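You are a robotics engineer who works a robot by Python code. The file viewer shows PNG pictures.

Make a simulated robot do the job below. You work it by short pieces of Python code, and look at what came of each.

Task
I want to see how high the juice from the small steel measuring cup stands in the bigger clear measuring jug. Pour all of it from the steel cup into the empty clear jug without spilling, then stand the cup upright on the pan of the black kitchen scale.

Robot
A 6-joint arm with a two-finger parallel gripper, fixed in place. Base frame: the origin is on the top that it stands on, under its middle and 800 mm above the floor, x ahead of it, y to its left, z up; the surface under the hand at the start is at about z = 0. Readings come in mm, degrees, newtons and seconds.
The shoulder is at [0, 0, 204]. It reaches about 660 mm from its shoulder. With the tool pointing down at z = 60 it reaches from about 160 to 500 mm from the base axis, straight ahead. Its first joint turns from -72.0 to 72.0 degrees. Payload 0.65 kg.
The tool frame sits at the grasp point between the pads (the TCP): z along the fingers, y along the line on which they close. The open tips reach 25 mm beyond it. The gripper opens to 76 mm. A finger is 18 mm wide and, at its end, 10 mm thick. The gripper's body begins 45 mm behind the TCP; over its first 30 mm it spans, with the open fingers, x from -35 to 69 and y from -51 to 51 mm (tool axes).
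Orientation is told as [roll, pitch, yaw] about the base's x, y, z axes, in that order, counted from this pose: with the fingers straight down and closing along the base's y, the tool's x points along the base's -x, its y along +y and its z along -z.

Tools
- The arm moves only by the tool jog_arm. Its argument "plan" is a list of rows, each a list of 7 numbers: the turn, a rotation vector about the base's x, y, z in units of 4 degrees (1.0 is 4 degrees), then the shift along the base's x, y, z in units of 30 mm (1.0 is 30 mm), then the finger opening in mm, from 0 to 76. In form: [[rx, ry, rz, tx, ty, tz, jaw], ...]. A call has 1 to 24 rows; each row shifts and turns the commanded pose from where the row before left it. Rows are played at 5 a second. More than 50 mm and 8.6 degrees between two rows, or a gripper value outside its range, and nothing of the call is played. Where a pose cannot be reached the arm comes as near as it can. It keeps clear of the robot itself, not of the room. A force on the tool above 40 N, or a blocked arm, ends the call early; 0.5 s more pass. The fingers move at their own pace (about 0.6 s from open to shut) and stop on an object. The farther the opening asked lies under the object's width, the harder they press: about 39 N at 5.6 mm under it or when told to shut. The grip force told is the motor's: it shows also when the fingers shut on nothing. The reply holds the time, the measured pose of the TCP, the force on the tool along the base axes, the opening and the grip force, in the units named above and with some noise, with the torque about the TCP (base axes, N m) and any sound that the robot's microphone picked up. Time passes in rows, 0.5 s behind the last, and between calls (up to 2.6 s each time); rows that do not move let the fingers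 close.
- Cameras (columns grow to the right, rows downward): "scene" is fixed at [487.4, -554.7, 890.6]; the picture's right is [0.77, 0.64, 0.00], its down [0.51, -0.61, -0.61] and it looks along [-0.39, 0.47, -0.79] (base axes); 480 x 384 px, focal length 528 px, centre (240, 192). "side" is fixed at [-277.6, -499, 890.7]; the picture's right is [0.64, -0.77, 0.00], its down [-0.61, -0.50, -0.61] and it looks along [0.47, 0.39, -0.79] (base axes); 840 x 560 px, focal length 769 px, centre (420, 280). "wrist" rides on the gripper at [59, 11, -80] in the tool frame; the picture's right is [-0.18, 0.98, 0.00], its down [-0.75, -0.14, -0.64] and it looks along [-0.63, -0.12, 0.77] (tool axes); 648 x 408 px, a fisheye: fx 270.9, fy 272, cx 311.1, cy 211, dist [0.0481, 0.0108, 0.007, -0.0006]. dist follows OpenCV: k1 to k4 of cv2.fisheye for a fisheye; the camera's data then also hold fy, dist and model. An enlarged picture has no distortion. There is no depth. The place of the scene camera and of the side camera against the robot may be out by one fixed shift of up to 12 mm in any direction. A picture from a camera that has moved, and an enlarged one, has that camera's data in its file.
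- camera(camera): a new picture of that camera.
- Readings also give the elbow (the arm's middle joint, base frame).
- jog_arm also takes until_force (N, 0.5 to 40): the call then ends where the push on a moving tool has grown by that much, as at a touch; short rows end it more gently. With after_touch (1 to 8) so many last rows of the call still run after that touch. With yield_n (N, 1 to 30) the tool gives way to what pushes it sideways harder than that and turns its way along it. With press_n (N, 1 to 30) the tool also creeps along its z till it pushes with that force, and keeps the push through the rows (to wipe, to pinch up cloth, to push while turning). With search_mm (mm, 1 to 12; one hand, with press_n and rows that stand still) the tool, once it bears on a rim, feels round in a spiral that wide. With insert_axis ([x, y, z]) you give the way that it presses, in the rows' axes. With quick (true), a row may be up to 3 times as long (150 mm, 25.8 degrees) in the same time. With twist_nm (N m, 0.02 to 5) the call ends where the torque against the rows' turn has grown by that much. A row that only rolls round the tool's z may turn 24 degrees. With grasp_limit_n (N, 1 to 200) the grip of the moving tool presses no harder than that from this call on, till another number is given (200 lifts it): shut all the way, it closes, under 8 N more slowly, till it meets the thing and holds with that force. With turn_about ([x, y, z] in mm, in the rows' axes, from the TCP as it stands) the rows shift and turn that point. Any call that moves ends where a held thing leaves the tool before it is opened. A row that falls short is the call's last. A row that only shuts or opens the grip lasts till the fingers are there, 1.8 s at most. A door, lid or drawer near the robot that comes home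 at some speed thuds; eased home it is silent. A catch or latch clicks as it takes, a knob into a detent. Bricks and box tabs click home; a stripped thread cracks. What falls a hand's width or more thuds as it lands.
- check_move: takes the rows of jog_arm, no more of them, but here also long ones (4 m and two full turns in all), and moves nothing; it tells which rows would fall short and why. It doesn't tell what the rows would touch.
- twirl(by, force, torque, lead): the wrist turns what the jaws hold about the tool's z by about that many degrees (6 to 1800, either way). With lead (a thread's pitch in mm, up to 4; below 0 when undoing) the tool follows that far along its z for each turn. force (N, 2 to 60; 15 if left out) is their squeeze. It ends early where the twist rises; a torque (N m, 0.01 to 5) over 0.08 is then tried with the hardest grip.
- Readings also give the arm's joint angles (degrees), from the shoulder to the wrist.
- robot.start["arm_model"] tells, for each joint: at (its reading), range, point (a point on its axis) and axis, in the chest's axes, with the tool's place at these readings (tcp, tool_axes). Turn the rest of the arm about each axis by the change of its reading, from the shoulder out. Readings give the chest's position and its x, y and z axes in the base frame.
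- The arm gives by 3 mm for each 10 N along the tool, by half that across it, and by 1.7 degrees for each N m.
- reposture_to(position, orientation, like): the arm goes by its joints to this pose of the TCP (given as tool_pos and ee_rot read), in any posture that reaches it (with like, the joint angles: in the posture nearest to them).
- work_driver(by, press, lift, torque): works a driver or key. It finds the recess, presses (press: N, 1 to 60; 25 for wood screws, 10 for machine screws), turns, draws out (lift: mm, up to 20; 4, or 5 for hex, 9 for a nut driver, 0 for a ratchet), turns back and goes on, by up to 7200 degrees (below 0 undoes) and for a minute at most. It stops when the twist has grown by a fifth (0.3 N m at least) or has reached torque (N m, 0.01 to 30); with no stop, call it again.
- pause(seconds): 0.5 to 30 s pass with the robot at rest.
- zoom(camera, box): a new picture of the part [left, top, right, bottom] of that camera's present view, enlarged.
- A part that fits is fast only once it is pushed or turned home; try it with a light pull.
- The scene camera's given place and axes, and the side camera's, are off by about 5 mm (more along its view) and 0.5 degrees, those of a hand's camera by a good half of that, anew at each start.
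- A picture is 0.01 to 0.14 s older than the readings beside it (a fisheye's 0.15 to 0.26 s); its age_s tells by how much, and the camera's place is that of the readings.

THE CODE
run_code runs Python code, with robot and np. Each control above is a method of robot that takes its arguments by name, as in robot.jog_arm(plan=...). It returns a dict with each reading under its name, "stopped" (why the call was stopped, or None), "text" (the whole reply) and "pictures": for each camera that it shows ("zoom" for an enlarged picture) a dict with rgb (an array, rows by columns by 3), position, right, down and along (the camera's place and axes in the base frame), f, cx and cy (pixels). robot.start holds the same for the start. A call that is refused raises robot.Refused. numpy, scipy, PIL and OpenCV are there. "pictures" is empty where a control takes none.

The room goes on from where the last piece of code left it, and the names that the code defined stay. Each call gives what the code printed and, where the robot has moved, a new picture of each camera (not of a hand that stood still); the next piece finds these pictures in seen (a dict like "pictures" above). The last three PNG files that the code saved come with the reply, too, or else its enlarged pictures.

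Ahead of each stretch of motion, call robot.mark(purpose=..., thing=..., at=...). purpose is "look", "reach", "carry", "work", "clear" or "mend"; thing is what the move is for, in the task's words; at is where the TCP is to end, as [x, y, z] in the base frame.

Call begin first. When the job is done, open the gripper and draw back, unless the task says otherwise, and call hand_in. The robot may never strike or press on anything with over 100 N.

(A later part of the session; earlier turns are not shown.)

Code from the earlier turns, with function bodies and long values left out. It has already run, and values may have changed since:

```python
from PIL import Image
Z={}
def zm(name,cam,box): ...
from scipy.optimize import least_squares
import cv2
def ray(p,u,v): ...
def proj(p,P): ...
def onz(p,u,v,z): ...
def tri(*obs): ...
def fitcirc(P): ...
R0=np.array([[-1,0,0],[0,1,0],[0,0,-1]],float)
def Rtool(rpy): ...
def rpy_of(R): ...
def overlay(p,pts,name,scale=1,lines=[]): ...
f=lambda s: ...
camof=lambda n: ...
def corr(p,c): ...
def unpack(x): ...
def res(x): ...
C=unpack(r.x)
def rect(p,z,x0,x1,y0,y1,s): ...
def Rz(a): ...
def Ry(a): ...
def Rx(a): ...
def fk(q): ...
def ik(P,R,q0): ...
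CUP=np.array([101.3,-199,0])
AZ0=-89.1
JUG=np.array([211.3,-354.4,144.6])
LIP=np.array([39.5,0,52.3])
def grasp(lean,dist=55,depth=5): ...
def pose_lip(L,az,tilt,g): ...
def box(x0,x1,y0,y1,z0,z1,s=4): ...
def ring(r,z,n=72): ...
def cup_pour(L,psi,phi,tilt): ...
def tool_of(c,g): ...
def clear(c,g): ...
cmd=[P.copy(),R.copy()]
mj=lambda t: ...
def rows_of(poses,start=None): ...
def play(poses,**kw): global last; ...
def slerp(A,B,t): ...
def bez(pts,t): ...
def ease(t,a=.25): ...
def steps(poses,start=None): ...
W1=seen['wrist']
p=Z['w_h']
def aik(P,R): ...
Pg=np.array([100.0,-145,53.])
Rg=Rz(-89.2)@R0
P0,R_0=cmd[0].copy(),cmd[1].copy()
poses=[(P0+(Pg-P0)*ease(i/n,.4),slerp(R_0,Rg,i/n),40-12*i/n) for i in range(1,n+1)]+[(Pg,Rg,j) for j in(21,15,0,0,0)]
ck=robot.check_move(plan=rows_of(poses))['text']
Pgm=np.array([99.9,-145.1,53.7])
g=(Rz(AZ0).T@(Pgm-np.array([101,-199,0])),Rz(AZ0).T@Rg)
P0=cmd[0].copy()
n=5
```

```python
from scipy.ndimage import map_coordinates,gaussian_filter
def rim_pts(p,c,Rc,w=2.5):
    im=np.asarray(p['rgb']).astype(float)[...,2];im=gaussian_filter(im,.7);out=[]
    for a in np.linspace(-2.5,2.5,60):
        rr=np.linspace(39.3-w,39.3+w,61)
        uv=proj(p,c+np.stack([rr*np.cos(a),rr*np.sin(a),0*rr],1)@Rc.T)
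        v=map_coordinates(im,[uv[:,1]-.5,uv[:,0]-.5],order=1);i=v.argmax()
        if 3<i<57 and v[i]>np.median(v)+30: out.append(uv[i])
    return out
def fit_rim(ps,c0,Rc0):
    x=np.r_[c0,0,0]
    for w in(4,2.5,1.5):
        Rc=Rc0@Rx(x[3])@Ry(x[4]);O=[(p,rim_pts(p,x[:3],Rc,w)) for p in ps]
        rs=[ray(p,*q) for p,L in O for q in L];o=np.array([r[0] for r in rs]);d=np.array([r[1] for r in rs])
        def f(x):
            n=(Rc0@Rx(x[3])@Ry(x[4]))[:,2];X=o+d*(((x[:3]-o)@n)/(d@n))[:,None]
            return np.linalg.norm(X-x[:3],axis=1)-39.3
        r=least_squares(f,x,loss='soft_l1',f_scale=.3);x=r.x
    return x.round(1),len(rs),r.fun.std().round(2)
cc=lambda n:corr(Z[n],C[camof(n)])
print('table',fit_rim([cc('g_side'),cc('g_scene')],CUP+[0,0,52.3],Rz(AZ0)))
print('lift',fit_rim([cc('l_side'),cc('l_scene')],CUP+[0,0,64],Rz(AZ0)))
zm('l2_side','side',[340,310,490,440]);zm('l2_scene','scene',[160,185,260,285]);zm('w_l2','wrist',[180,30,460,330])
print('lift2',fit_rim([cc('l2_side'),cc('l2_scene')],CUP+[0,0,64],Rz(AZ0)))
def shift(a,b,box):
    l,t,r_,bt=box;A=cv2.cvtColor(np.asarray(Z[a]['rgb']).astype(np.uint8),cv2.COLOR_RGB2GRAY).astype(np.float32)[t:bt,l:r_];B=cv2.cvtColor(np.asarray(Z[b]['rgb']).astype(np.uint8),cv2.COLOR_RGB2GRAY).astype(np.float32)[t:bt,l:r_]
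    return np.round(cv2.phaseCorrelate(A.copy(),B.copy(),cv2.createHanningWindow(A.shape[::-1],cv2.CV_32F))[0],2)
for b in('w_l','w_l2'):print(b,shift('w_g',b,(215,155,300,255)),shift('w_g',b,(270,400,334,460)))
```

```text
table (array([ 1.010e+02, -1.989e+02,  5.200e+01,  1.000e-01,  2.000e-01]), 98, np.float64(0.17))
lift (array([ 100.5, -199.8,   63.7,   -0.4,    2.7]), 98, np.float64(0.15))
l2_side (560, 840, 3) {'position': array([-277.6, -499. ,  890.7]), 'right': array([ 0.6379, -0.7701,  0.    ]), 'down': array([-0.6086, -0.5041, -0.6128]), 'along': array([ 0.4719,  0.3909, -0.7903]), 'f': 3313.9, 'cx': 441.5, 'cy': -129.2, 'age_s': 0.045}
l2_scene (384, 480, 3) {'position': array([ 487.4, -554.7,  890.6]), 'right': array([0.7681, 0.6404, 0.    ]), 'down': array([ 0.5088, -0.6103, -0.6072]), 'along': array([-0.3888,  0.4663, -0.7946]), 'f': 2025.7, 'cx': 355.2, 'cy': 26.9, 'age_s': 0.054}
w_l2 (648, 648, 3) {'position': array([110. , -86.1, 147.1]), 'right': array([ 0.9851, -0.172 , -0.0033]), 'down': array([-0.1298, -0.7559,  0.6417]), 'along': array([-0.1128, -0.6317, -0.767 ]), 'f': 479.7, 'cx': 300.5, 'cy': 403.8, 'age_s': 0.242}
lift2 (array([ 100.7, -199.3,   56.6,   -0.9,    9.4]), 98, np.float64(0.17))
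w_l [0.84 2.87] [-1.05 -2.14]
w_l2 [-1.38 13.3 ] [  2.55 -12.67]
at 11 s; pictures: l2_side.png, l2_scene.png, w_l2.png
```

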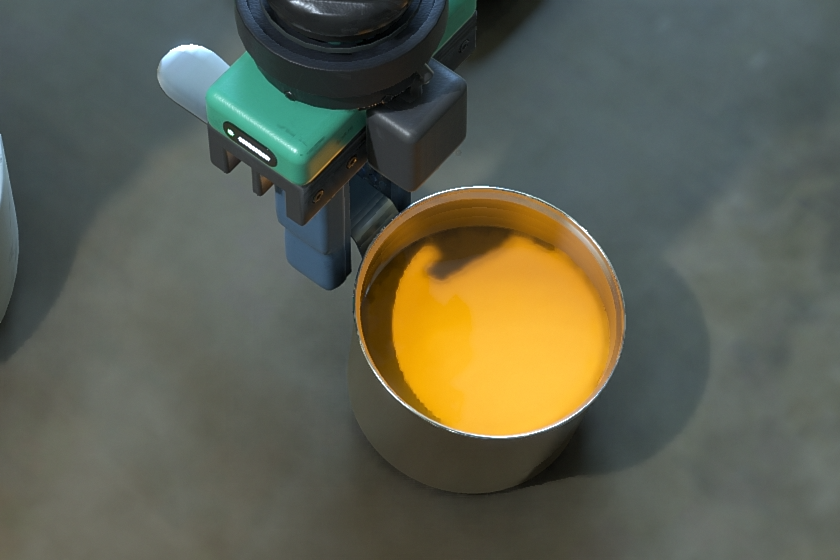

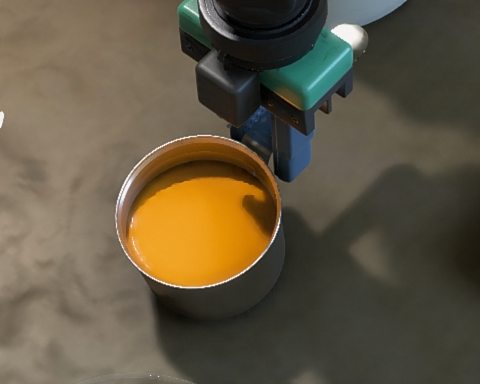

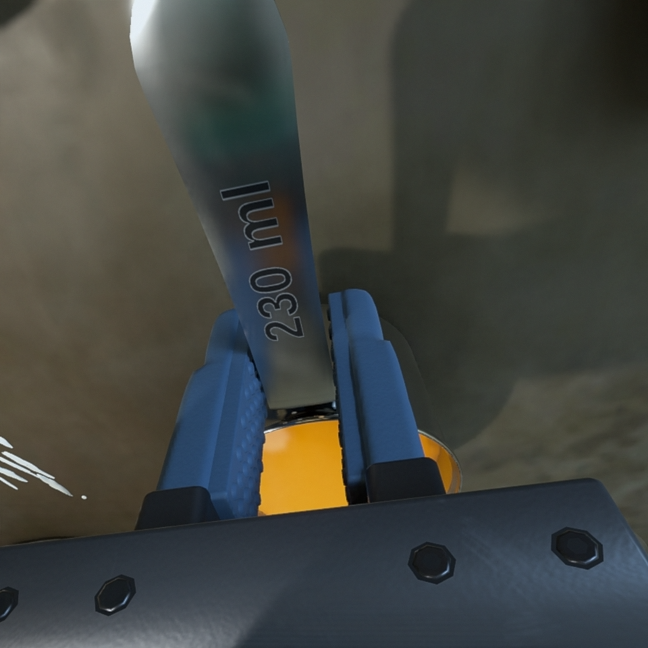

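```python
zm('l3_side','side',[340,310,490,440]);zm('l3_scene','scene',[160,185,260,285])
print('now',fit_rim([cc('l3_side'),cc('l3_scene')],CUP+[0,0,57],Rz(AZ0)@Ry(9)))
for dy in(0,-10):
  for z in(50,46,42):
    for lean in(0,4):
        Rn=Rz(-89.2)@Ry(-lean)@R0;Pn=np.array([100.2,-151.3+dy,z])
        print(dy,z,lean,aik(Pn,Rn).round(0),robot.check_move(plan=rows_of([(Pn,Rn,0)]))['text'][:150])
```

```text
l3_side (560, 840, 3) {'position': array([-277.6, -499. ,  890.7]), 'right': array([ 0.6379, -0.7701,  0.    ]), 'down': array([-0.6086, -0.5041, -0.6128]), 'along': array([ 0.4719,  0.3909, -0.7903]), 'f': 3313.9, 'cx': 441.5, 'cy': -129.2, 'age_s': 0.045}
l3_scene (384, 480, 3) {'position': array([ 487.4, -554.7,  890.6]), 'right': array([0.7681, 0.6404, 0.    ]), 'down': array([ 0.5088, -0.6103, -0.6072]), 'along': array([-0.3888,  0.4663, -0.7946]), 'f': 2025.7, 'cx': 355.2, 'cy': 26.9, 'age_s': 0.054}
now (array([ 100.7, -199.3,   56.7,   -0.9,    0.4]), 98, np.float64(0.17))
0 50 0 [ 56.   4. 160.   0.  90.  33.] every row is in reach
0 50 4 [ 54.   1. 160.  -2.  87.  35.] every row is in reach
0 46 0 [ 56.   6. 163.   0.  90.  33.] every row is in reach
0 46 4 [ 54.   4. 164.  -2.  87.  35.] every row is in reach
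0 42 0 [ 56.   9. 165.   0.  90.  33.] every row is in reach
0 42 4 [ 54.   7. 167.  -2.  87.  35.] every row is in reach
-10 50 0 [ 58.   5. 159.   0.  90.  31.] every row is in reach
-10 50 4 [ 56.   3. 160.  -2.  87.  33.] every row is in reach
-10 46 0 [ 58.   8. 162.   0.  90.  31.] every row is in reach
-10 46 4 [ 56.   6. 163.  -2.  87.  33.] every row is in reach
-10 42 0 [ 58.  10. 164.   0.  90.  31.] every row is in reach
-10 42 4 [ 56.   9. 166.  -2.  87.  33.] every row is in reach
at 11 s; pictures: scene, wrist, side, l3_side.png, l3_scene.png
```

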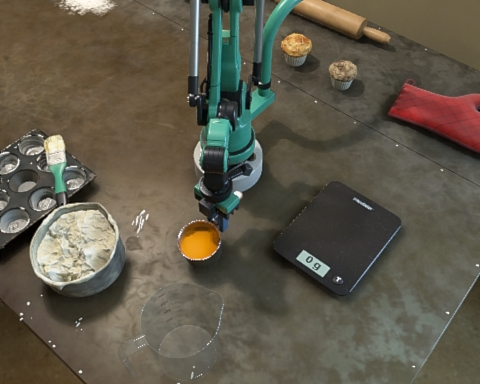

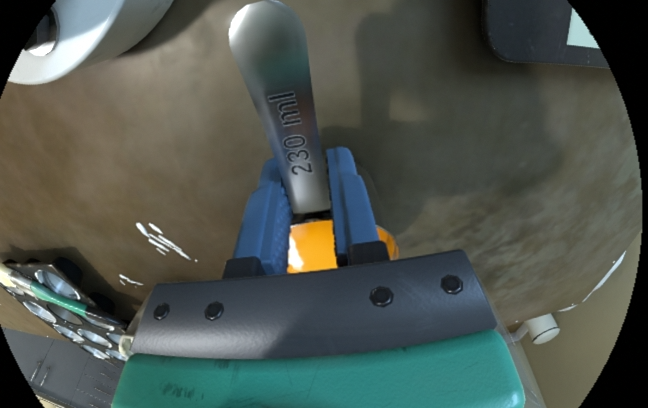

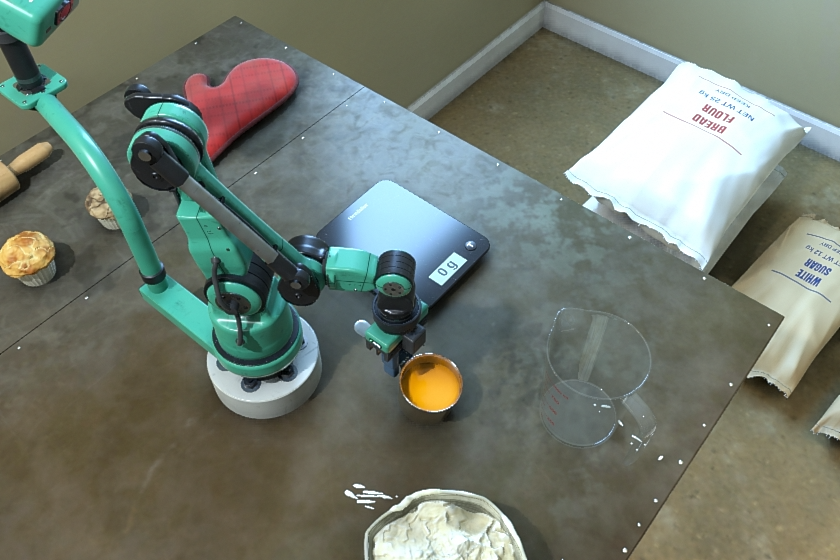

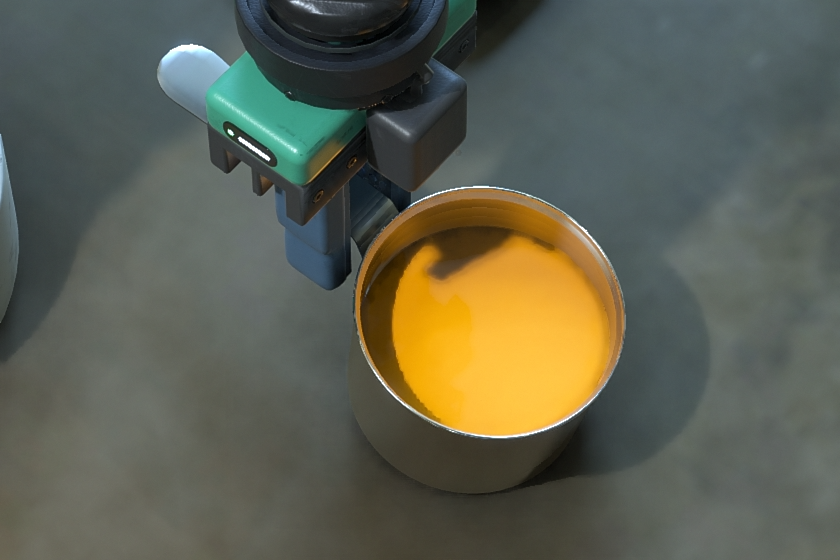

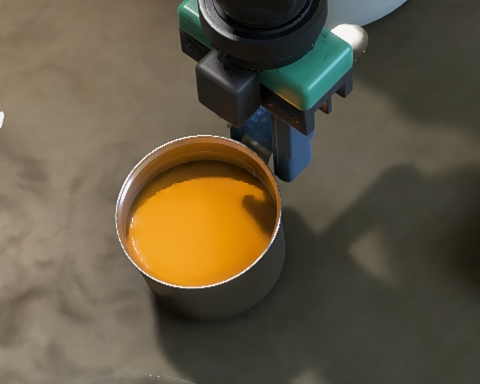

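```python
Rn=Rz(-89.2)@Ry(-5)@R0
P0,R_0=cmd[0].copy(),cmd[1].copy();P1=np.array([100.2,-145,53.6]);n=7
poses=[(P0+(P1-P0)*ease(i/n,.4),slerp(R_0,Rn,ease(i/n,.4)),0) for i in range(1,n+1)]+[(P1,Rn,23)]
ck=robot.check_move(plan=rows_of(poses))['text'];print(ck,steps(poses))
if 'every row' in ck:
    robot.mark(purpose='mend',thing='steel measuring cup',at=P1.tolist())
    play(poses)
    zm('m_side','side',[340,310,490,440]);zm('m_scene','scene',[160,185,260,285]);zm('w_m','wrist',[180,30,460,330])
    print('now',fit_rim([cc('m_side'),cc('m_scene')],CUP+[0,0,52.3],Rz(AZ0)))
```

```text
every row is in reach (np.float64(1.2), np.float64(3.2))
time_s: 12.9
tool_pos: [99.7, -146.3, 53.4]
ee_rot: [-0.1, -4.8, -89.3]
force: [-0.2, 0.0, -0.6]
wrist_torque: [-0.04, 0.0, 0.01]
grip_width: 23.2
finger_force: 0.1
joint angles: [52.9, -3.2, 0.0, 157.5, -2.9, 86.1, 36.5]
elbow: [-5.7, 8.2, 402.3]
joints allow a turn about the tool's z of: [130.0, -210.0]
chest position: [0.1, -0.1, 202.8]
chest axes: [[1.0, 0.0, 0.0], [0.0, 1.0, 0.0], [0.0, 0.0, 1.0]]
stopped None cmd [ 100.2 -145.    53.6] [  0.   -5.  -89.2]
m_side (560, 840, 3) {'position': array([-277.6, -499. ,  890.7]), 'right': array([ 0.6379, -0.7701,  0.    ]), 'down': array([-0.6086, -0.5041, -0.6128]), 'along': array([ 0.4719,  0.3909, -0.7903]), 'f': 3313.9, 'cx': 441.5, 'cy': -129.2, 'age_s': 0.078}
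m_scene (384, 480, 3) {'position': array([ 487.4, -554.7,  890.6]), 'right': array([0.7681, 0.6404, 0.    ]), 'down': array([ 0.5088, -0.6103, -0.6072]), 'along': array([-0.3888,  0.4663, -0.7946]), 'f': 2025.7, 'cx': 355.2, 'cy': 26.9, 'age_s': 0.046}
w_m (648, 648, 3) {'position': array([109.7, -78.7, 128.5]), 'right': array([ 0.9853, -0.1704,  0.0147]), 'down': array([-0.1314, -0.699 ,  0.703 ]), 'along': array([-0.1096, -0.6945, -0.711 ]), 'f': 479.7, 'cx': 300.5, 'cy': 403.8, 'age_s': 0.234}
now (array([ 101.9, -200.4,   51.7,    0.5,   -0.4]), 95, np.float64(0.16))
at 13 s; pictures: scene, wrist, side, m_side.png, m_scene.png, w_m.png
```

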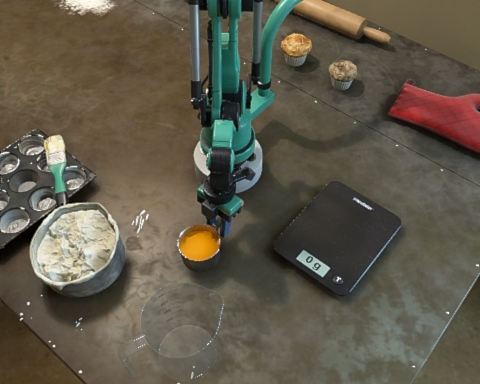

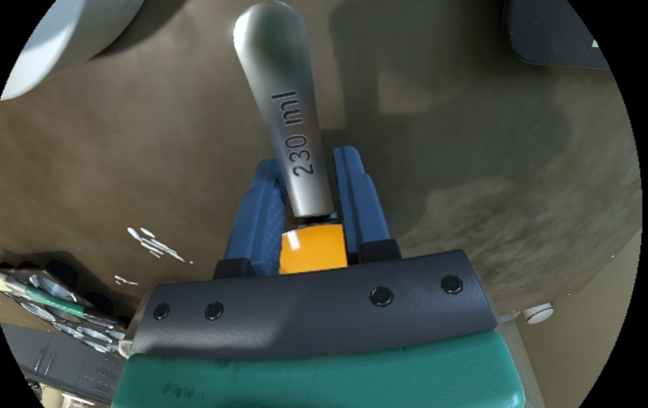

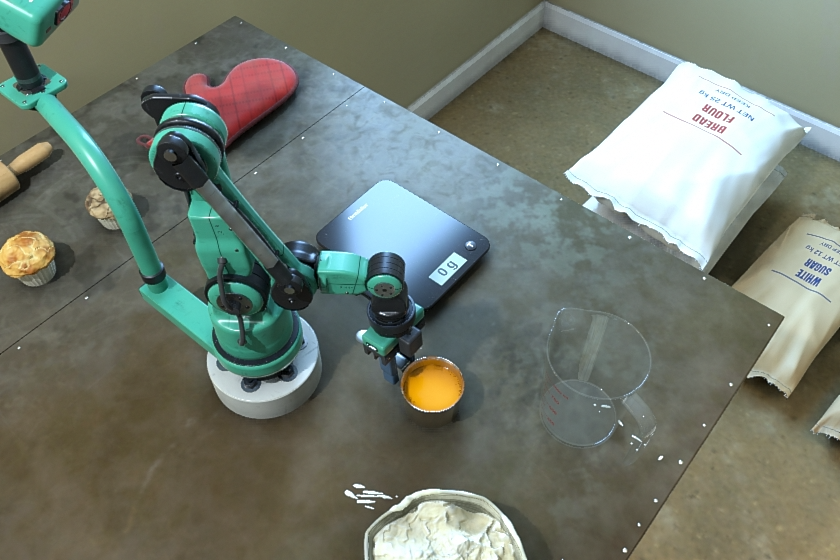

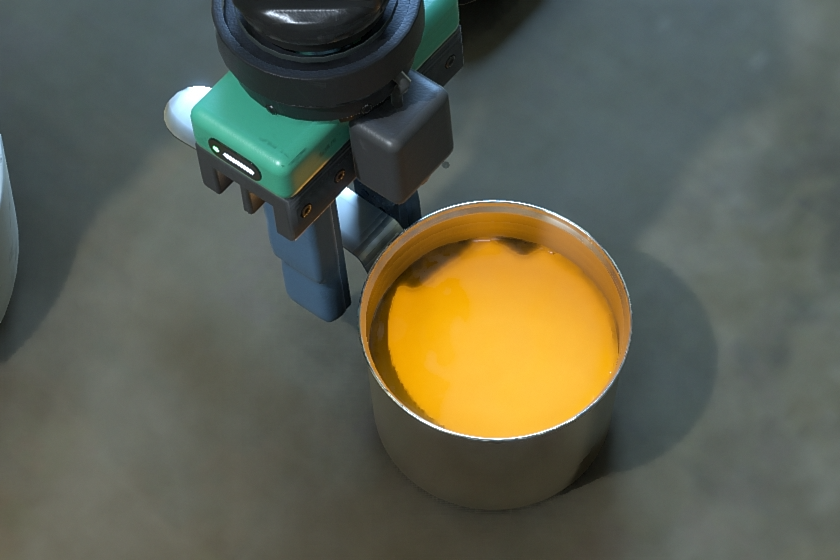

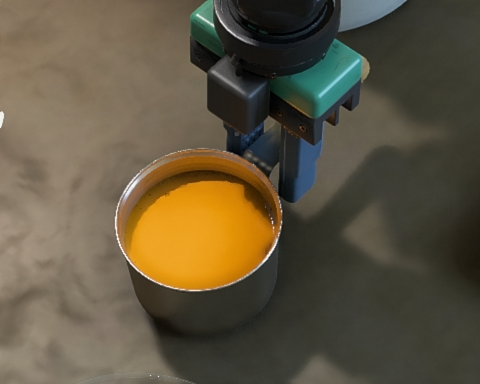

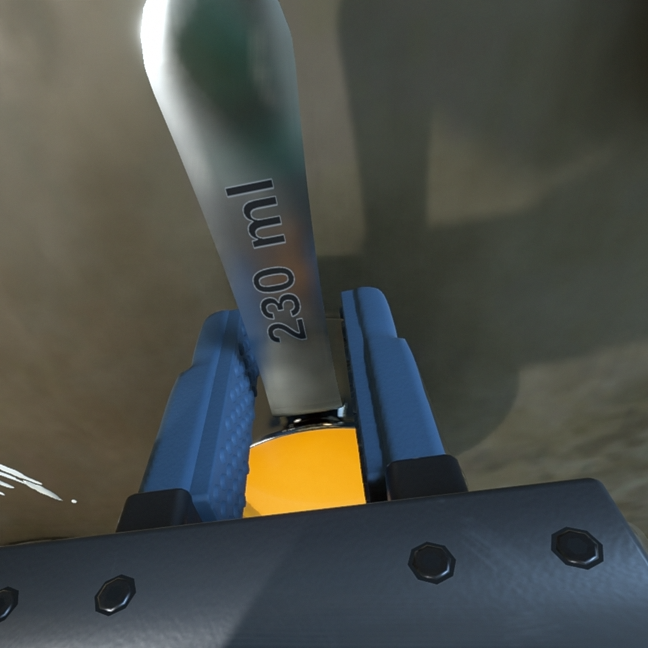

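```python
P0=cmd[0].copy();P1=np.array([101.1,-153.0,46]);n=5
poses=[(P0+(P1-P0)*ease(i/n,.4),Rn,23) for i in range(1,n+1)]+[(P1,Rn,0)]
ck=robot.check_move(plan=rows_of(poses))['text'];print(ck,steps(poses))
if 'every row' in ck:
    robot.mark(purpose='mend',thing='steel measuring cup',at=P1.tolist())
    play(poses)
    zm('m_side','side',[340,310,490,440]);zm('m_scene','scene',[160,185,260,285]);zm('w_m','wrist',[180,30,460,330])
    print('now',fit_rim([cc('m_side'),cc('m_scene')],CUP+[0,-2,52.3],Rz(AZ0)))
```

```text
every row is in reach (np.float64(0.0), np.float64(3.7))
time_s: 15.1
tool_pos: [101.1, -153.7, 46.2]
ee_rot: [-0.2, -4.8, -89.2]
force: [1.2, -0.3, 0.4]
wrist_torque: [0.05, 0.07, 0.05]
grip_width: 17.4
finger_force: 38.9
joint angles: [53.9, 4.7, 0.0, 163.6, -2.8, 86.1, 35.4]
elbow: [9.6, -14.1, 406.4]
joints allow a turn about the tool's z of: [130.0, -200.0]
chest position: [0.1, -0.1, 202.8]
chest axes: [[1.0, 0.0, 0.0], [0.0, 1.0, 0.0], [0.0, 0.0, 1.0]]
stopped None cmd [ 101.1 -153.    46. ] [  0.   -5.  -89.2]
m_side (560, 840, 3) {'position': array([-277.6, -499. ,  890.7]), 'right': array([ 0.6379, -0.7701,  0.    ]), 'down': array([-0.6086, -0.5041, -0.6128]), 'along': array([ 0.4719,  0.3909, -0.7903]), 'f': 3313.9, 'cx': 441.5, 'cy': -129.2, 'age_s': 0.089}
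m_scene (384, 480, 3) {'position': array([ 487.4, -554.7,  890.6]), 'right': array([0.7681, 0.6404, 0.    ]), 'down': array([ 0.5088, -0.6103, -0.6072]), 'along': array([-0.3888,  0.4663, -0.7946]), 'f': 2025.7, 'cx': 355.2, 'cy': 26.9, 'age_s': 0.067}
w_m (648, 648, 3) {'position': array([112.1, -85.9, 121.3]), 'right': array([ 0.9852, -0.1709,  0.0128]), 'down': array([-0.1303, -0.6984,  0.7037]), 'along': array([-0.1113, -0.695 , -0.7103]), 'f': 479.7, 'cx': 300.5, 'cy': 403.8, 'age_s': 0.259}
now (array([ 102.6, -200.4,   51.9,    0.4,   -0.3]), 98, np.float64(0.17))
at 16 s; pictures: scene, wrist, side, m_side.png, m_scene.png, w_m.png
```

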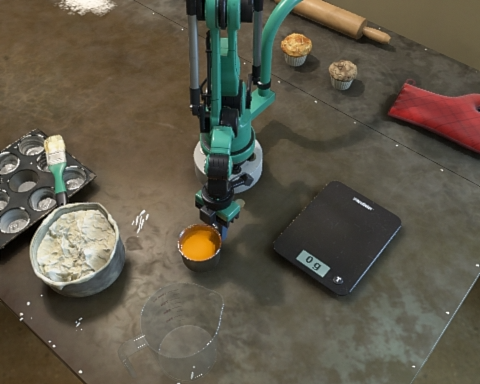

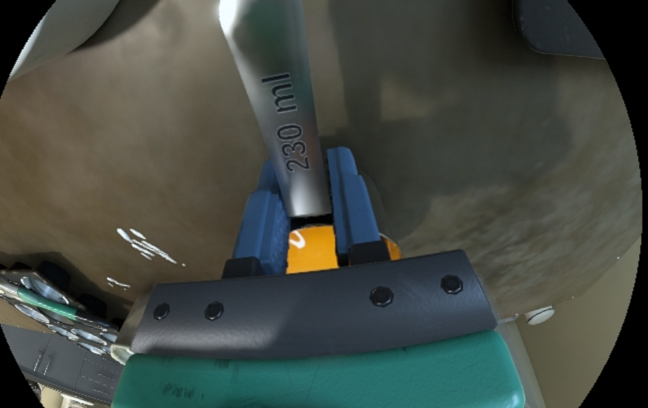

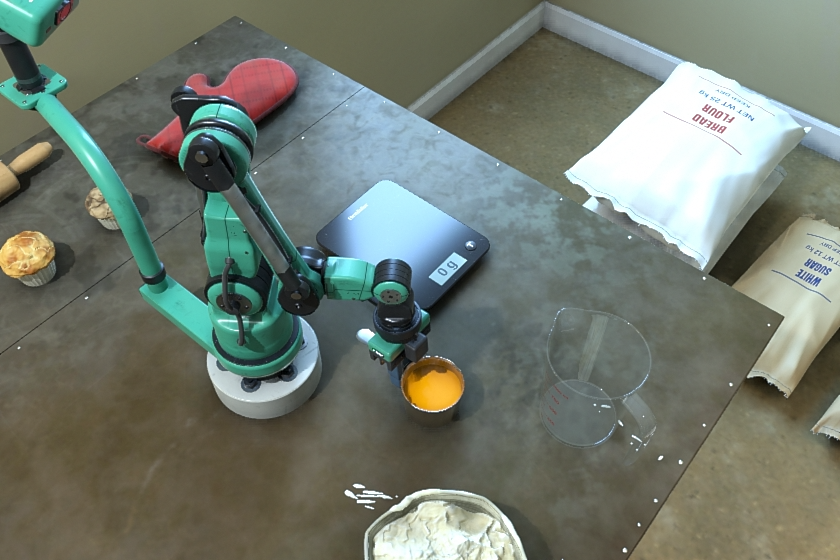

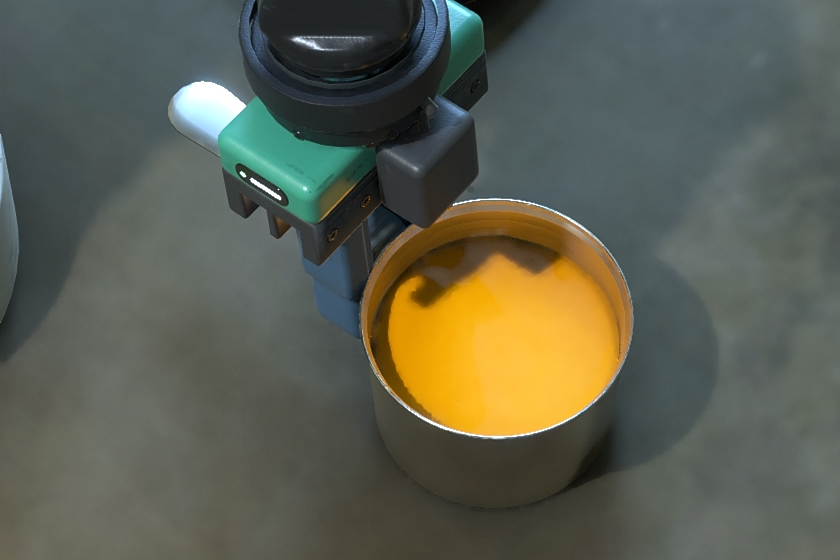

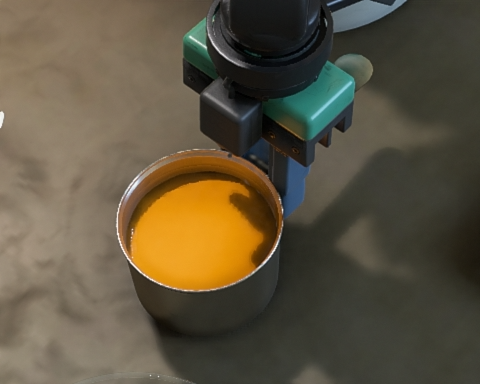

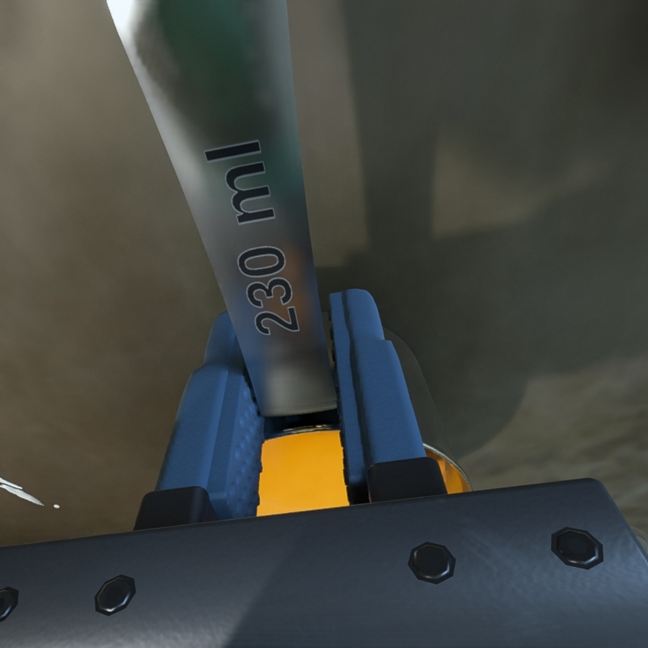

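```python
P0=cmd[0].copy();n=5;P1=P0+[0,-1,15]
robot.mark(purpose='carry',thing='steel measuring cup',at=P1.tolist())
play([(P0+(P1-P0)*ease(i/n,.45),Rn,0) for i in range(1,n+1)])
zm('l_side','side',[340,310,490,440]);zm('l_scene','scene',[160,185,260,285]);zm('w_l','wrist',[180,30,460,330])
print('now',fit_rim([cc('l_side'),cc('l_scene')],CUP+[1,-2,65],Rz(AZ0)))
print(shift('w_m','w_l',(195,130,300,240)),shift('w_m','w_l',(270,400,334,460)))
```

```text
time_s: 17.1
tool_pos: [100.7, -153.1, 61.6]
ee_rot: [-0.1, -4.7, -89.3]
force: [-0.1, -0.6, -2.5]
wrist_torque: [0.08, -0.01, 0.01]
grip_width: 17.4
finger_force: 39.0
joint angles: [54.2, -6.8, 0.0, 151.0, -2.7, 86.2, 35.1]
elbow: [-16.7, 19.5, 401.8]
joints allow a turn about the tool's z of: [130.0, -200.0]
chest position: [0.1, -0.1, 202.8]
chest axes: [[1.0, 0.0, 0.0], [0.0, 1.0, 0.0], [0.0, 0.0, 1.0]]
stopped None cmd [ 101.1 -154.    61. ] [  0.   -5.  -89.2]
l_side (560, 840, 3) {'position': array([-277.6, -499. ,  890.7]), 'right': array([ 0.6379, -0.7701,  0.    ]), 'down': array([-0.6086, -0.5041, -0.6128]), 'along': array([ 0.4719,  0.3909, -0.7903]), 'f': 3313.9, 'cx': 441.5, 'cy': -129.2, 'age_s': 0.043}
l_scene (384, 480, 3) {'position': array([ 487.4, -554.7,  890.6]), 'right': array([0.7681, 0.6404, 0.    ]), 'down': array([ 0.5088, -0.6103, -0.6072]), 'along': array([-0.3888,  0.4663, -0.7946]), 'f': 2025.7, 'cx': 355.2, 'cy': 26.9, 'age_s': 0.071}
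w_l (648, 648, 3) {'position': array([111.3, -87.6, 136.2]), 'right': array([ 0.9852, -0.1706,  0.0134]), 'down': array([-0.1307, -0.6994,  0.7027]), 'along': array([-0.1106, -0.6941, -0.7113]), 'f': 479.7, 'cx': 300.5, 'cy': 403.8, 'age_s': 0.259}
now (array([ 102.2, -200.9,   68. ,    0. ,    0.6]), 97, np.float64(0.16))
[-0.04  0.09] [0.06 0.25]
at 18 s; pictures: scene, wrist, side, l_side.png, l_scene.png, w_l.png
```

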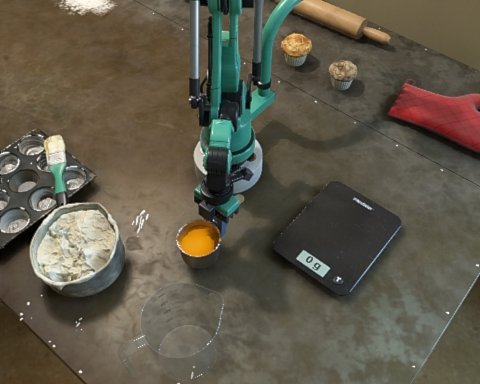

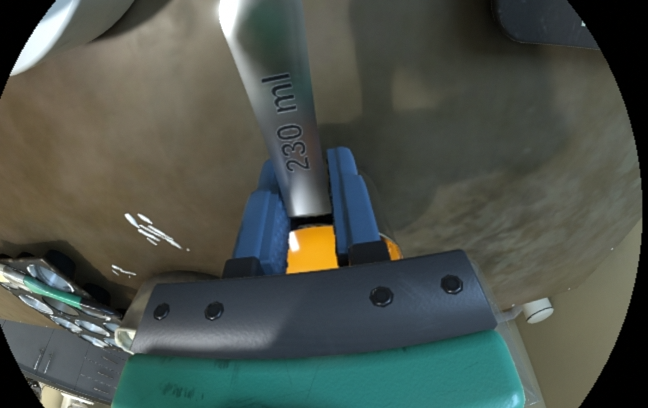

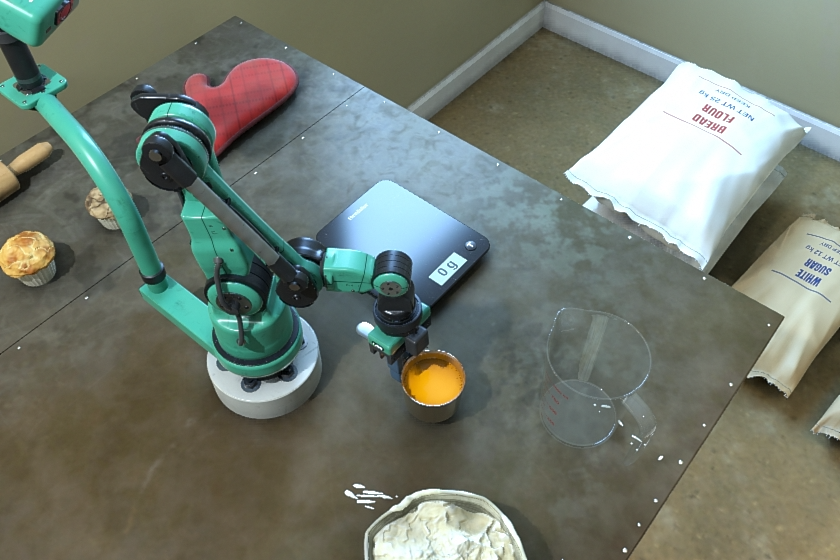

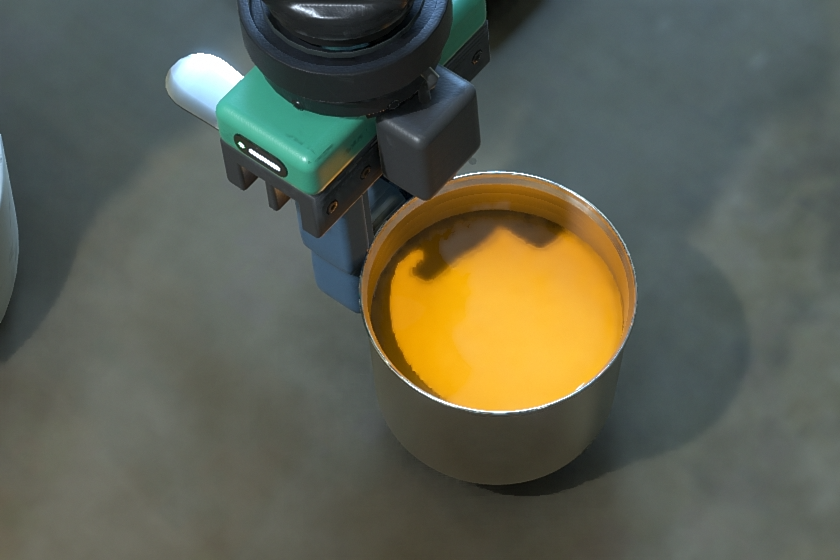

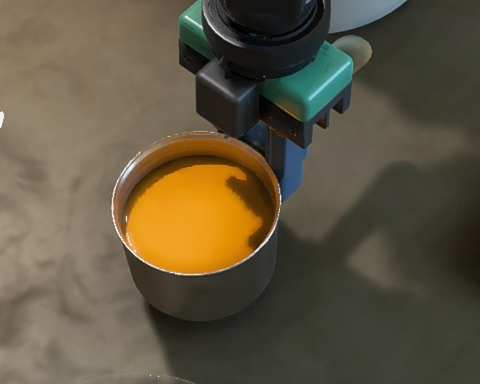

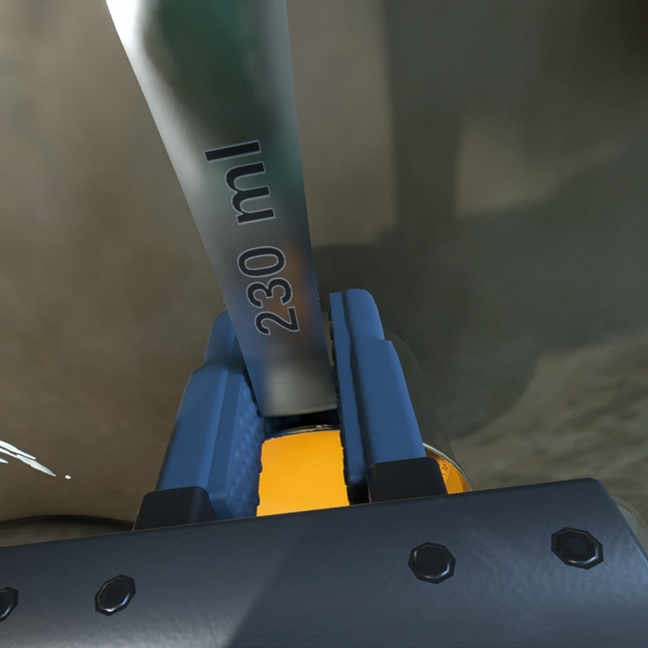

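```python
zm('l2_side','side',[340,310,490,440]);zm('l2_scene','scene',[160,185,260,285]);zm('w_l2','wrist',[180,30,460,330])
print('now',fit_rim([cc('l2_side'),cc('l2_scene')],CUP+[1,-2,64],Rz(AZ0)))
print(shift('w_m','w_l2',(195,130,300,240)),shift('w_m','w_l2',(270,400,334,460)))
```

```text
l2_side (560, 840, 3) {'position': array([-277.6, -499. ,  890.7]), 'right': array([ 0.6379, -0.7701,  0.    ]), 'down': array([-0.6086, -0.5041, -0.6128]), 'along': array([ 0.4719,  0.3909, -0.7903]), 'f': 3313.9, 'cx': 441.5, 'cy': -129.2, 'age_s': 0.095}
l2_scene (384, 480, 3) {'position': array([ 487.4, -554.7,  890.6]), 'right': array([0.7681, 0.6404, 0.    ]), 'down': array([ 0.5088, -0.6103, -0.6072]), 'along': array([-0.3888,  0.4663, -0.7946]), 'f': 2025.7, 'cx': 355.2, 'cy': 26.9, 'age_s': 0.038}
w_l2 (648, 648, 3) {'position': array([111.3, -87.6, 136.2]), 'right': array([ 0.9852, -0.1706,  0.0134]), 'down': array([-0.1307, -0.6994,  0.7027]), 'along': array([-0.1106, -0.6941, -0.7113]), 'f': 479.7, 'cx': 300.5, 'cy': 403.8, 'age_s': 0.259}
now (array([ 1.022e+02, -2.010e+02,  6.780e+01,  2.000e-01,  4.000e-01]), 95, np.float64(0.16))
[-0.04  0.11] [0.07 0.23]
at 18 s; pictures: l2_side.png, l2_scene.png, w_l2.png
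```

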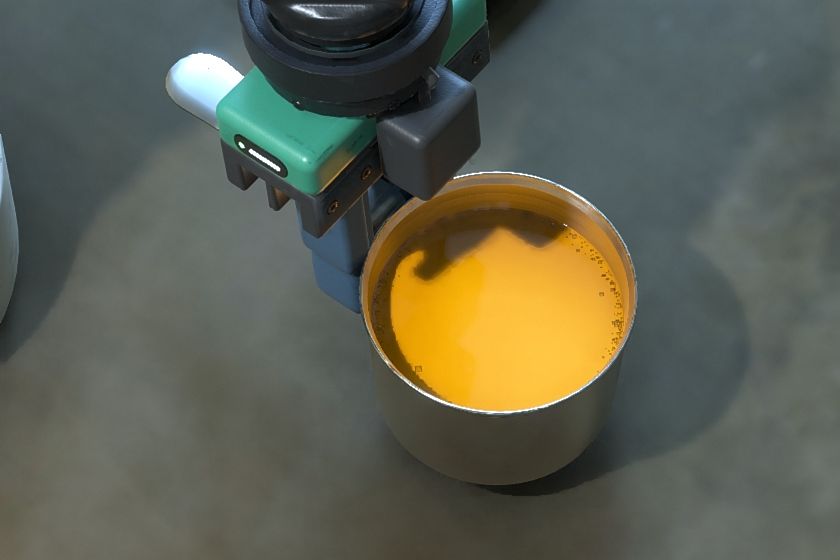

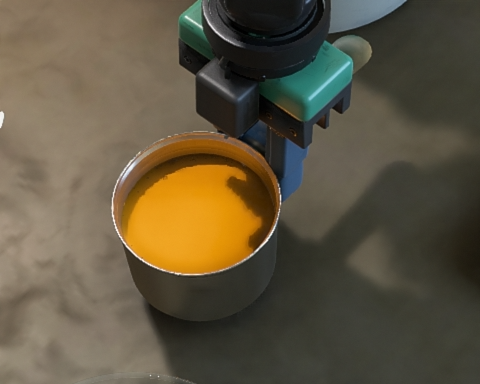

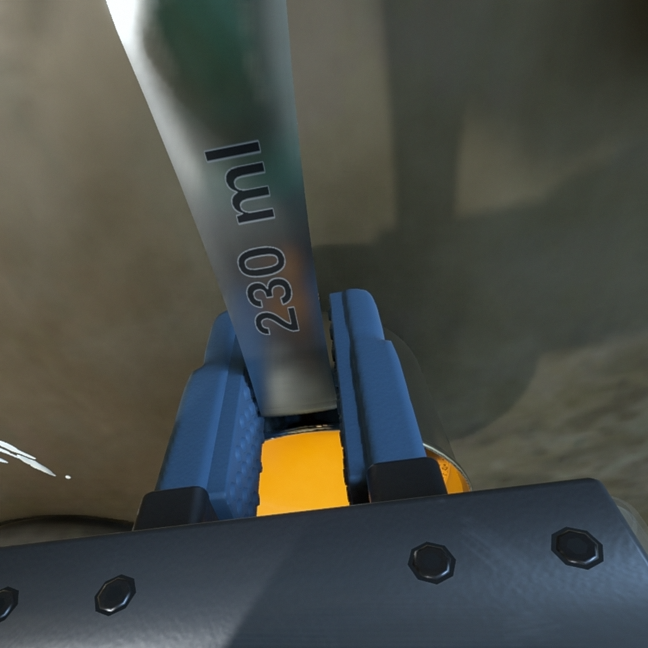

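```python
from scipy.interpolate import PchipInterpolator as PC
AZ1=-89.0
g=(Rz(AZ1).T@(np.array([101.1,-153.7,61.3])-np.array([102.2,-200.9,15.6])),Rz(AZ1).T@Rn)
def cup_of(Pt,Rt):
    Rc=Rt@g[1].T;return Pt-Rc@g[0],Rc
PHI,PSI=62,46;S=Rz(PSI)@[1,0,0]
fs=PC([0,12,25,45,70,90,115],[16,4,-6,-8,0,6,8]);fh=PC([0,12,25,45,70,90,115],[76,67,57,43,26,20,28])
def pour_pose(t):return tool_of(cup_pour(JUG+S*float(fs(t))+[0,0,float(fh(t))],PSI,PHI,t),g)
for t in(0,12,20,30,40,50,60,70,80,90,100,110,115):
    pp=pour_pose(t);print(t,pp[0].round(0),aik(*pp).round(0),np.round(clear(cup_of(*pp),g)))
P0=cmd[0].copy();Pe,Re=pour_pose(12);n=24
ctrl=[P0,P0+[6,-10,140],[140,-255,Pe[2]+14],Pe]
us=np.linspace(0,1,200);pts=np.array([bez(ctrl,u) for u in us]);sl=np.r_[0,np.cumsum(np.linalg.norm(np.diff(pts,axis=0),axis=1))]
carry=[]
for i in range(1,n+1):
    e=ease(i/n,.33);Pt=bez(ctrl,np.interp(e,sl/sl[-1],us))
    az=AZ1+(PSI-PHI-AZ1)*ease(i/n,.3);t=12*mj(np.clip((i-16)/8,0,1))
    Rc=Rz(az+PHI)@Ry(t)@Rz(-PHI);carry.append((Pt,Rc@g[1],0))
    c=cup_of(Pt,Rc@g[1]);lip=c[0]+c[1]@Rz(PHI)@LIP
    print(i,Pt.round(0),round(t,1),aik(Pt,Rc@g[1]).round(0),np.round(clear(c,g)),round(np.hypot(*(lip-JUG)[:2])))
A=np.diff(np.array([P0,P0]+[c[0] for c in carry]+[Pe]),2,axis=0)/.04;print('acc',np.abs(A).max(0).round())
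print(robot.check_move(plan=rows_of(carry))['text'],steps(carry))
print(robot.check_move(plan=rows_of(carry[3::4]+[(*pour_pose(t),0) for t in np.linspace(18,115,16)]))['text'])
```

```text
0 [ 150. -359.  214.] [ 69.  23.  92.   4.  87. -53.] [23. 44.]
12 [ 141. -367.  218.] [ 66.  21.  93.  -7.  82. -50.] [23. 44.]
20 [ 137. -371.  220.] [ 63.  19.  94. -15.  80. -47.] [20. 44.]
30 [ 137. -371.  223.] [ 59.  17.  97. -26.  79. -42.] [17. 45.]
40 [ 140. -368.  226.] [ 55.  16. 101. -36.  79. -37.] [14. 47.]
50 [ 145. -363.  227.] [ 50.  16. 107. -47.  81. -32.] [12. 48.]
60 [ 153. -355.  227.] [ 45.  18. 113. -58.  84. -29.] [12. 48.]
70 [ 162. -345.  227.] [ 41.  21. 120. -68.  88. -27.] [14. 49.]
80 [ 172. -335.  226.] [ 37.  26. 128. -78.  92. -26.] [19. 39.]
90 [ 181. -326.  227.] [ 35.  32. 135. -88.  95. -28.] [26. 31.]
100 [ 189. -317.  228.] [ 33.  38. 141. -98.  97. -29.] [37. 27.]
110 [ 197. -309.  230.] [  32.   45.  146. -108.   97.  -32.] [46. 24.]
115 [ 201. -305.  231.] [  32.   48.  149. -113.   97.  -32.] [48. 23.]
1 [ 101. -154.   61.] 0.0 [ 54.  -6. 152.  -3.  86.  35.] [ 93. 134.] 154
2 [ 101. -154.   63.] 0.0 [ 54.  -8. 150.  -3.  86.  35.] [ 93. 134.] 154
3 [ 101. -155.   67.] 0.0 [ 54. -10. 147.  -3.  86.  33.] [ 92. 133.] 154
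4 [ 102. -155.   75.] 0.0 [ 54. -15. 142.  -3.  86.  31.] [ 89. 132.] 153
5 [ 103. -157.   87.] 0.0 [ 55. -20. 134.  -2.  86.  28.] [ 86. 129.] 152
6 [ 104. -160.  102.] 0.0 [ 55. -25. 126.  -2.  85.  23.] [ 80. 126.] 150
7 [ 106. -164.  119.] 0.0 [ 56. -28. 119.  -2.  85.  19.] [ 73. 124.] 147
8 [ 108. -171.  137.] 0.0 [ 57. -29. 113.  -1.  85.  13.] [ 64. 122.] 142
9 [ 111. -180.  154.] 0.0 [ 58. -28. 108.  -1.  85.   8.] [ 56. 122.] 136
10 [ 114. -190.  169.] 0.0 [ 59. -25. 105.  -0.  85.   3.] [ 45. 119.] 128
11 [ 118. -203.  183.] 0.0 [ 60. -22. 102.   0.  85.  -3.] [ 33. 107.] 118
12 [ 122. -218.  195.] 0.0 [ 61. -18. 100.   1.  85.  -9.] [20. 95.] 108
13 [ 126. -235.  204.] 0.0 [ 63. -13.  98.   1.  85. -14.] [14. 83.] 95
14 [ 129. -252.  211.] 0.0 [ 64.  -8.  97.   2.  85. -20.] [20. 72.] 83
15 [ 133. -271.  216.] 0.0 [ 65.  -3.  96.   2.  85. -25.] [25. 64.] 69
16 [ 135. -290.  219.] 0.0 [ 66.   2.  96.   3.  86. -31.] [29. 58.] 56
17 [ 138. -308.  221.] 0.2 [ 67.   8.  95.   3.  86. -36.] [30. 54.] 42
18 [ 139. -326.  221.] 1.2 [ 68.  13.  94.   2.  86. -41.] [30. 52.] 30
19 [ 140. -341.  220.] 3.3 [ 68.  16.  93.   0.  85. -45.] [29. 50.] 20
20 [ 141. -353.  220.] 6.0 [ 67.  19.  92.  -2.  85. -48.] [27. 48.] 13
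21 [ 141. -361.  219.] 8.7 [ 67.  20.  92.  -4.  84. -49.] [26. 46.] 8
22 [ 141. -365.  218.] 10.8 [ 66.  21.  93.  -6.  83. -50.] [24. 45.] 5
23 [ 141. -367.  218.] 11.8 [ 66.  21.  93.  -7.  82. -50.] [23. 44.] 4
24 [ 141. -367.  218.] 12.0 [ 66.  21.  93.  -7.  82. -50.] [23. 44.] 4
acc [16. 94. 93.]
every row is in reach (np.float64(4.4), np.float64(19.3))
every row is in reach
at 18 s; pictures: scene, wrist, side
```

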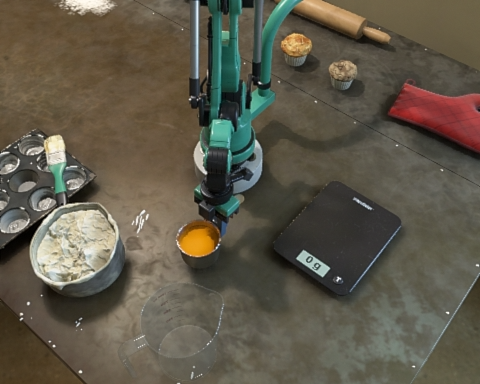

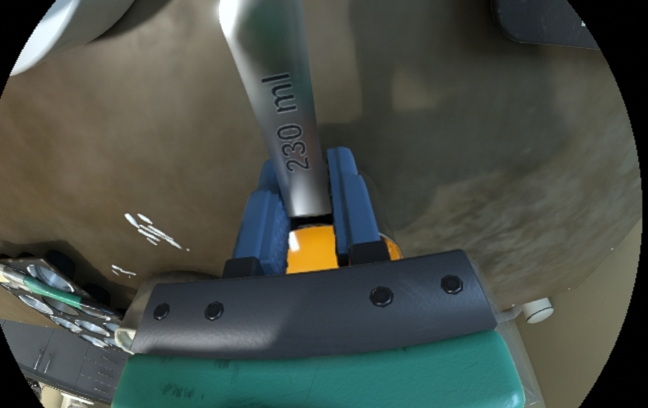

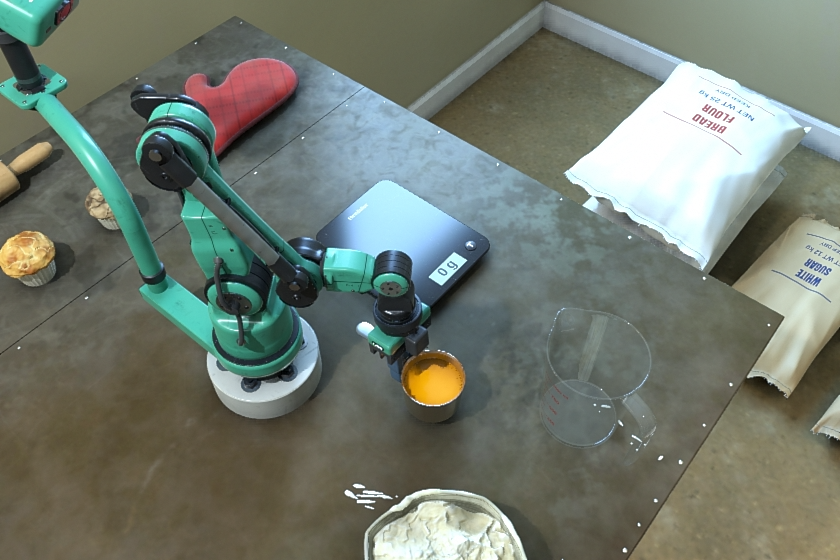

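```python
ctrl=[P0,P0+[5,-8,160],[136,-235,Pe[2]+20],Pe]
pts=np.array([bez(ctrl,u) for u in us]);sl=np.r_[0,np.cumsum(np.linalg.norm(np.diff(pts,axis=0),axis=1))]
carry=[]
for i in range(1,n+1):
    e=ease(i/n,.33);Pt=bez(ctrl,np.interp(e,sl/sl[-1],us))
    az=AZ1+(PSI-PHI-AZ1)*ease(i/n,.3);t=12*mj(np.clip((i-16)/8,0,1))
    carry.append((Pt,Rz(az+PHI)@Ry(t)@Rz(-PHI)@g[1],0))
mc=min(min(clear(cup_of(p,r),g)) for p,r,_ in carry)
ck=robot.check_move(plan=rows_of(carry))['text'];print(ck,steps(carry),mc)
if 'every row' in ck and mc>18:
    robot.mark(purpose='carry',thing='steel measuring cup',at=Pe.tolist())
    play(carry)
    zm('p_side','side',[490,260,690,460]);zm('p_scene','scene',[90,220,250,384]);zm('w_p','wrist',[180,30,460,330])
    c=cup_of(*cmd);rc=c[0]+c[1]@[0,0,52.3]
    print('expected',rc.round(1),shift('w_m','w_p',(195,130,300,240)),shift('w_m','w_p',(270,400,334,460)))
    for nme in('p_side','p_scene'):
        overlay(cc(nme),[JUG],'o_'+nme+'.png',1 if 'side' in nme else 2,[c[0]+ring(39.7,52.3)@c[1].T,ring(59.3,0)+JUG])
```

```text
every row is in reach (np.float64(4.4), np.float64(20.1)) 23.311095897862206
time_s: 22.9
tool_pos: [141.1, -368.4, 220.0]
ee_rot: [-10.3, 0.7, -15.9]
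force: [-0.4, 0.5, -1.2]
wrist_torque: [0.01, 0.08, 0.02]
grip_width: 17.4
finger_force: 38.9
joint angles: [66.1, 21.1, 0.0, 92.5, -7.1, 82.5, -49.8]
elbow: [30.0, -66.7, 390.5]
joints allow a turn about the tool's z of: [220.0, -120.0]
chest position: [0.1, -0.1, 202.8]
chest axes: [[1.0, 0.0, 0.0], [0.0, 1.0, 0.0], [0.0, 0.0, 1.0]]
stopped None cmd [ 141.2 -367.2  218. ] [-10.6   0.7 -15.8]
p_side (560, 840, 3) {'position': array([-277.6, -499. ,  890.7]), 'right': array([ 0.6379, -0.7701,  0.    ]), 'down': array([-0.6086, -0.5041, -0.6128]), 'along': array([ 0.4719,  0.3909, -0.7903]), 'f': 2154.0, 'cx': -56.0, 'cy': 56.0, 'age_s': 0.078}
p_scene (384, 480, 3) {'position': array([ 487.4, -554.7,  890.6]), 'right': array([0.7681, 0.6404, 0.    ]), 'down': array([ 0.5088, -0.6103, -0.6072]), 'along': array([-0.3888,  0.4663, -0.7946]), 'f': 1235.2, 'cx': 403.9, 'cy': -65.6, 'age_s': 0.05}
w_p (648, 648, 3) {'position': array([  90.3, -327.3,  294.7]), 'right': array([ 0.4414,  0.8795, -0.178 ]), 'down': array([ 0.7241, -0.2319,  0.6495]), 'along': array([ 0.53  , -0.4156, -0.7392]), 'f': 479.7, 'cx': 300.5, 'cy': 403.8, 'age_s': 0.238}
expected [ 187.2 -379.3  219.8] [-0.16  2.3 ] [ 3.66 -0.27]
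at 23 s; pictures: scene, wrist, side, w_p.png, o_p_side.png, o_p_scene.png
```

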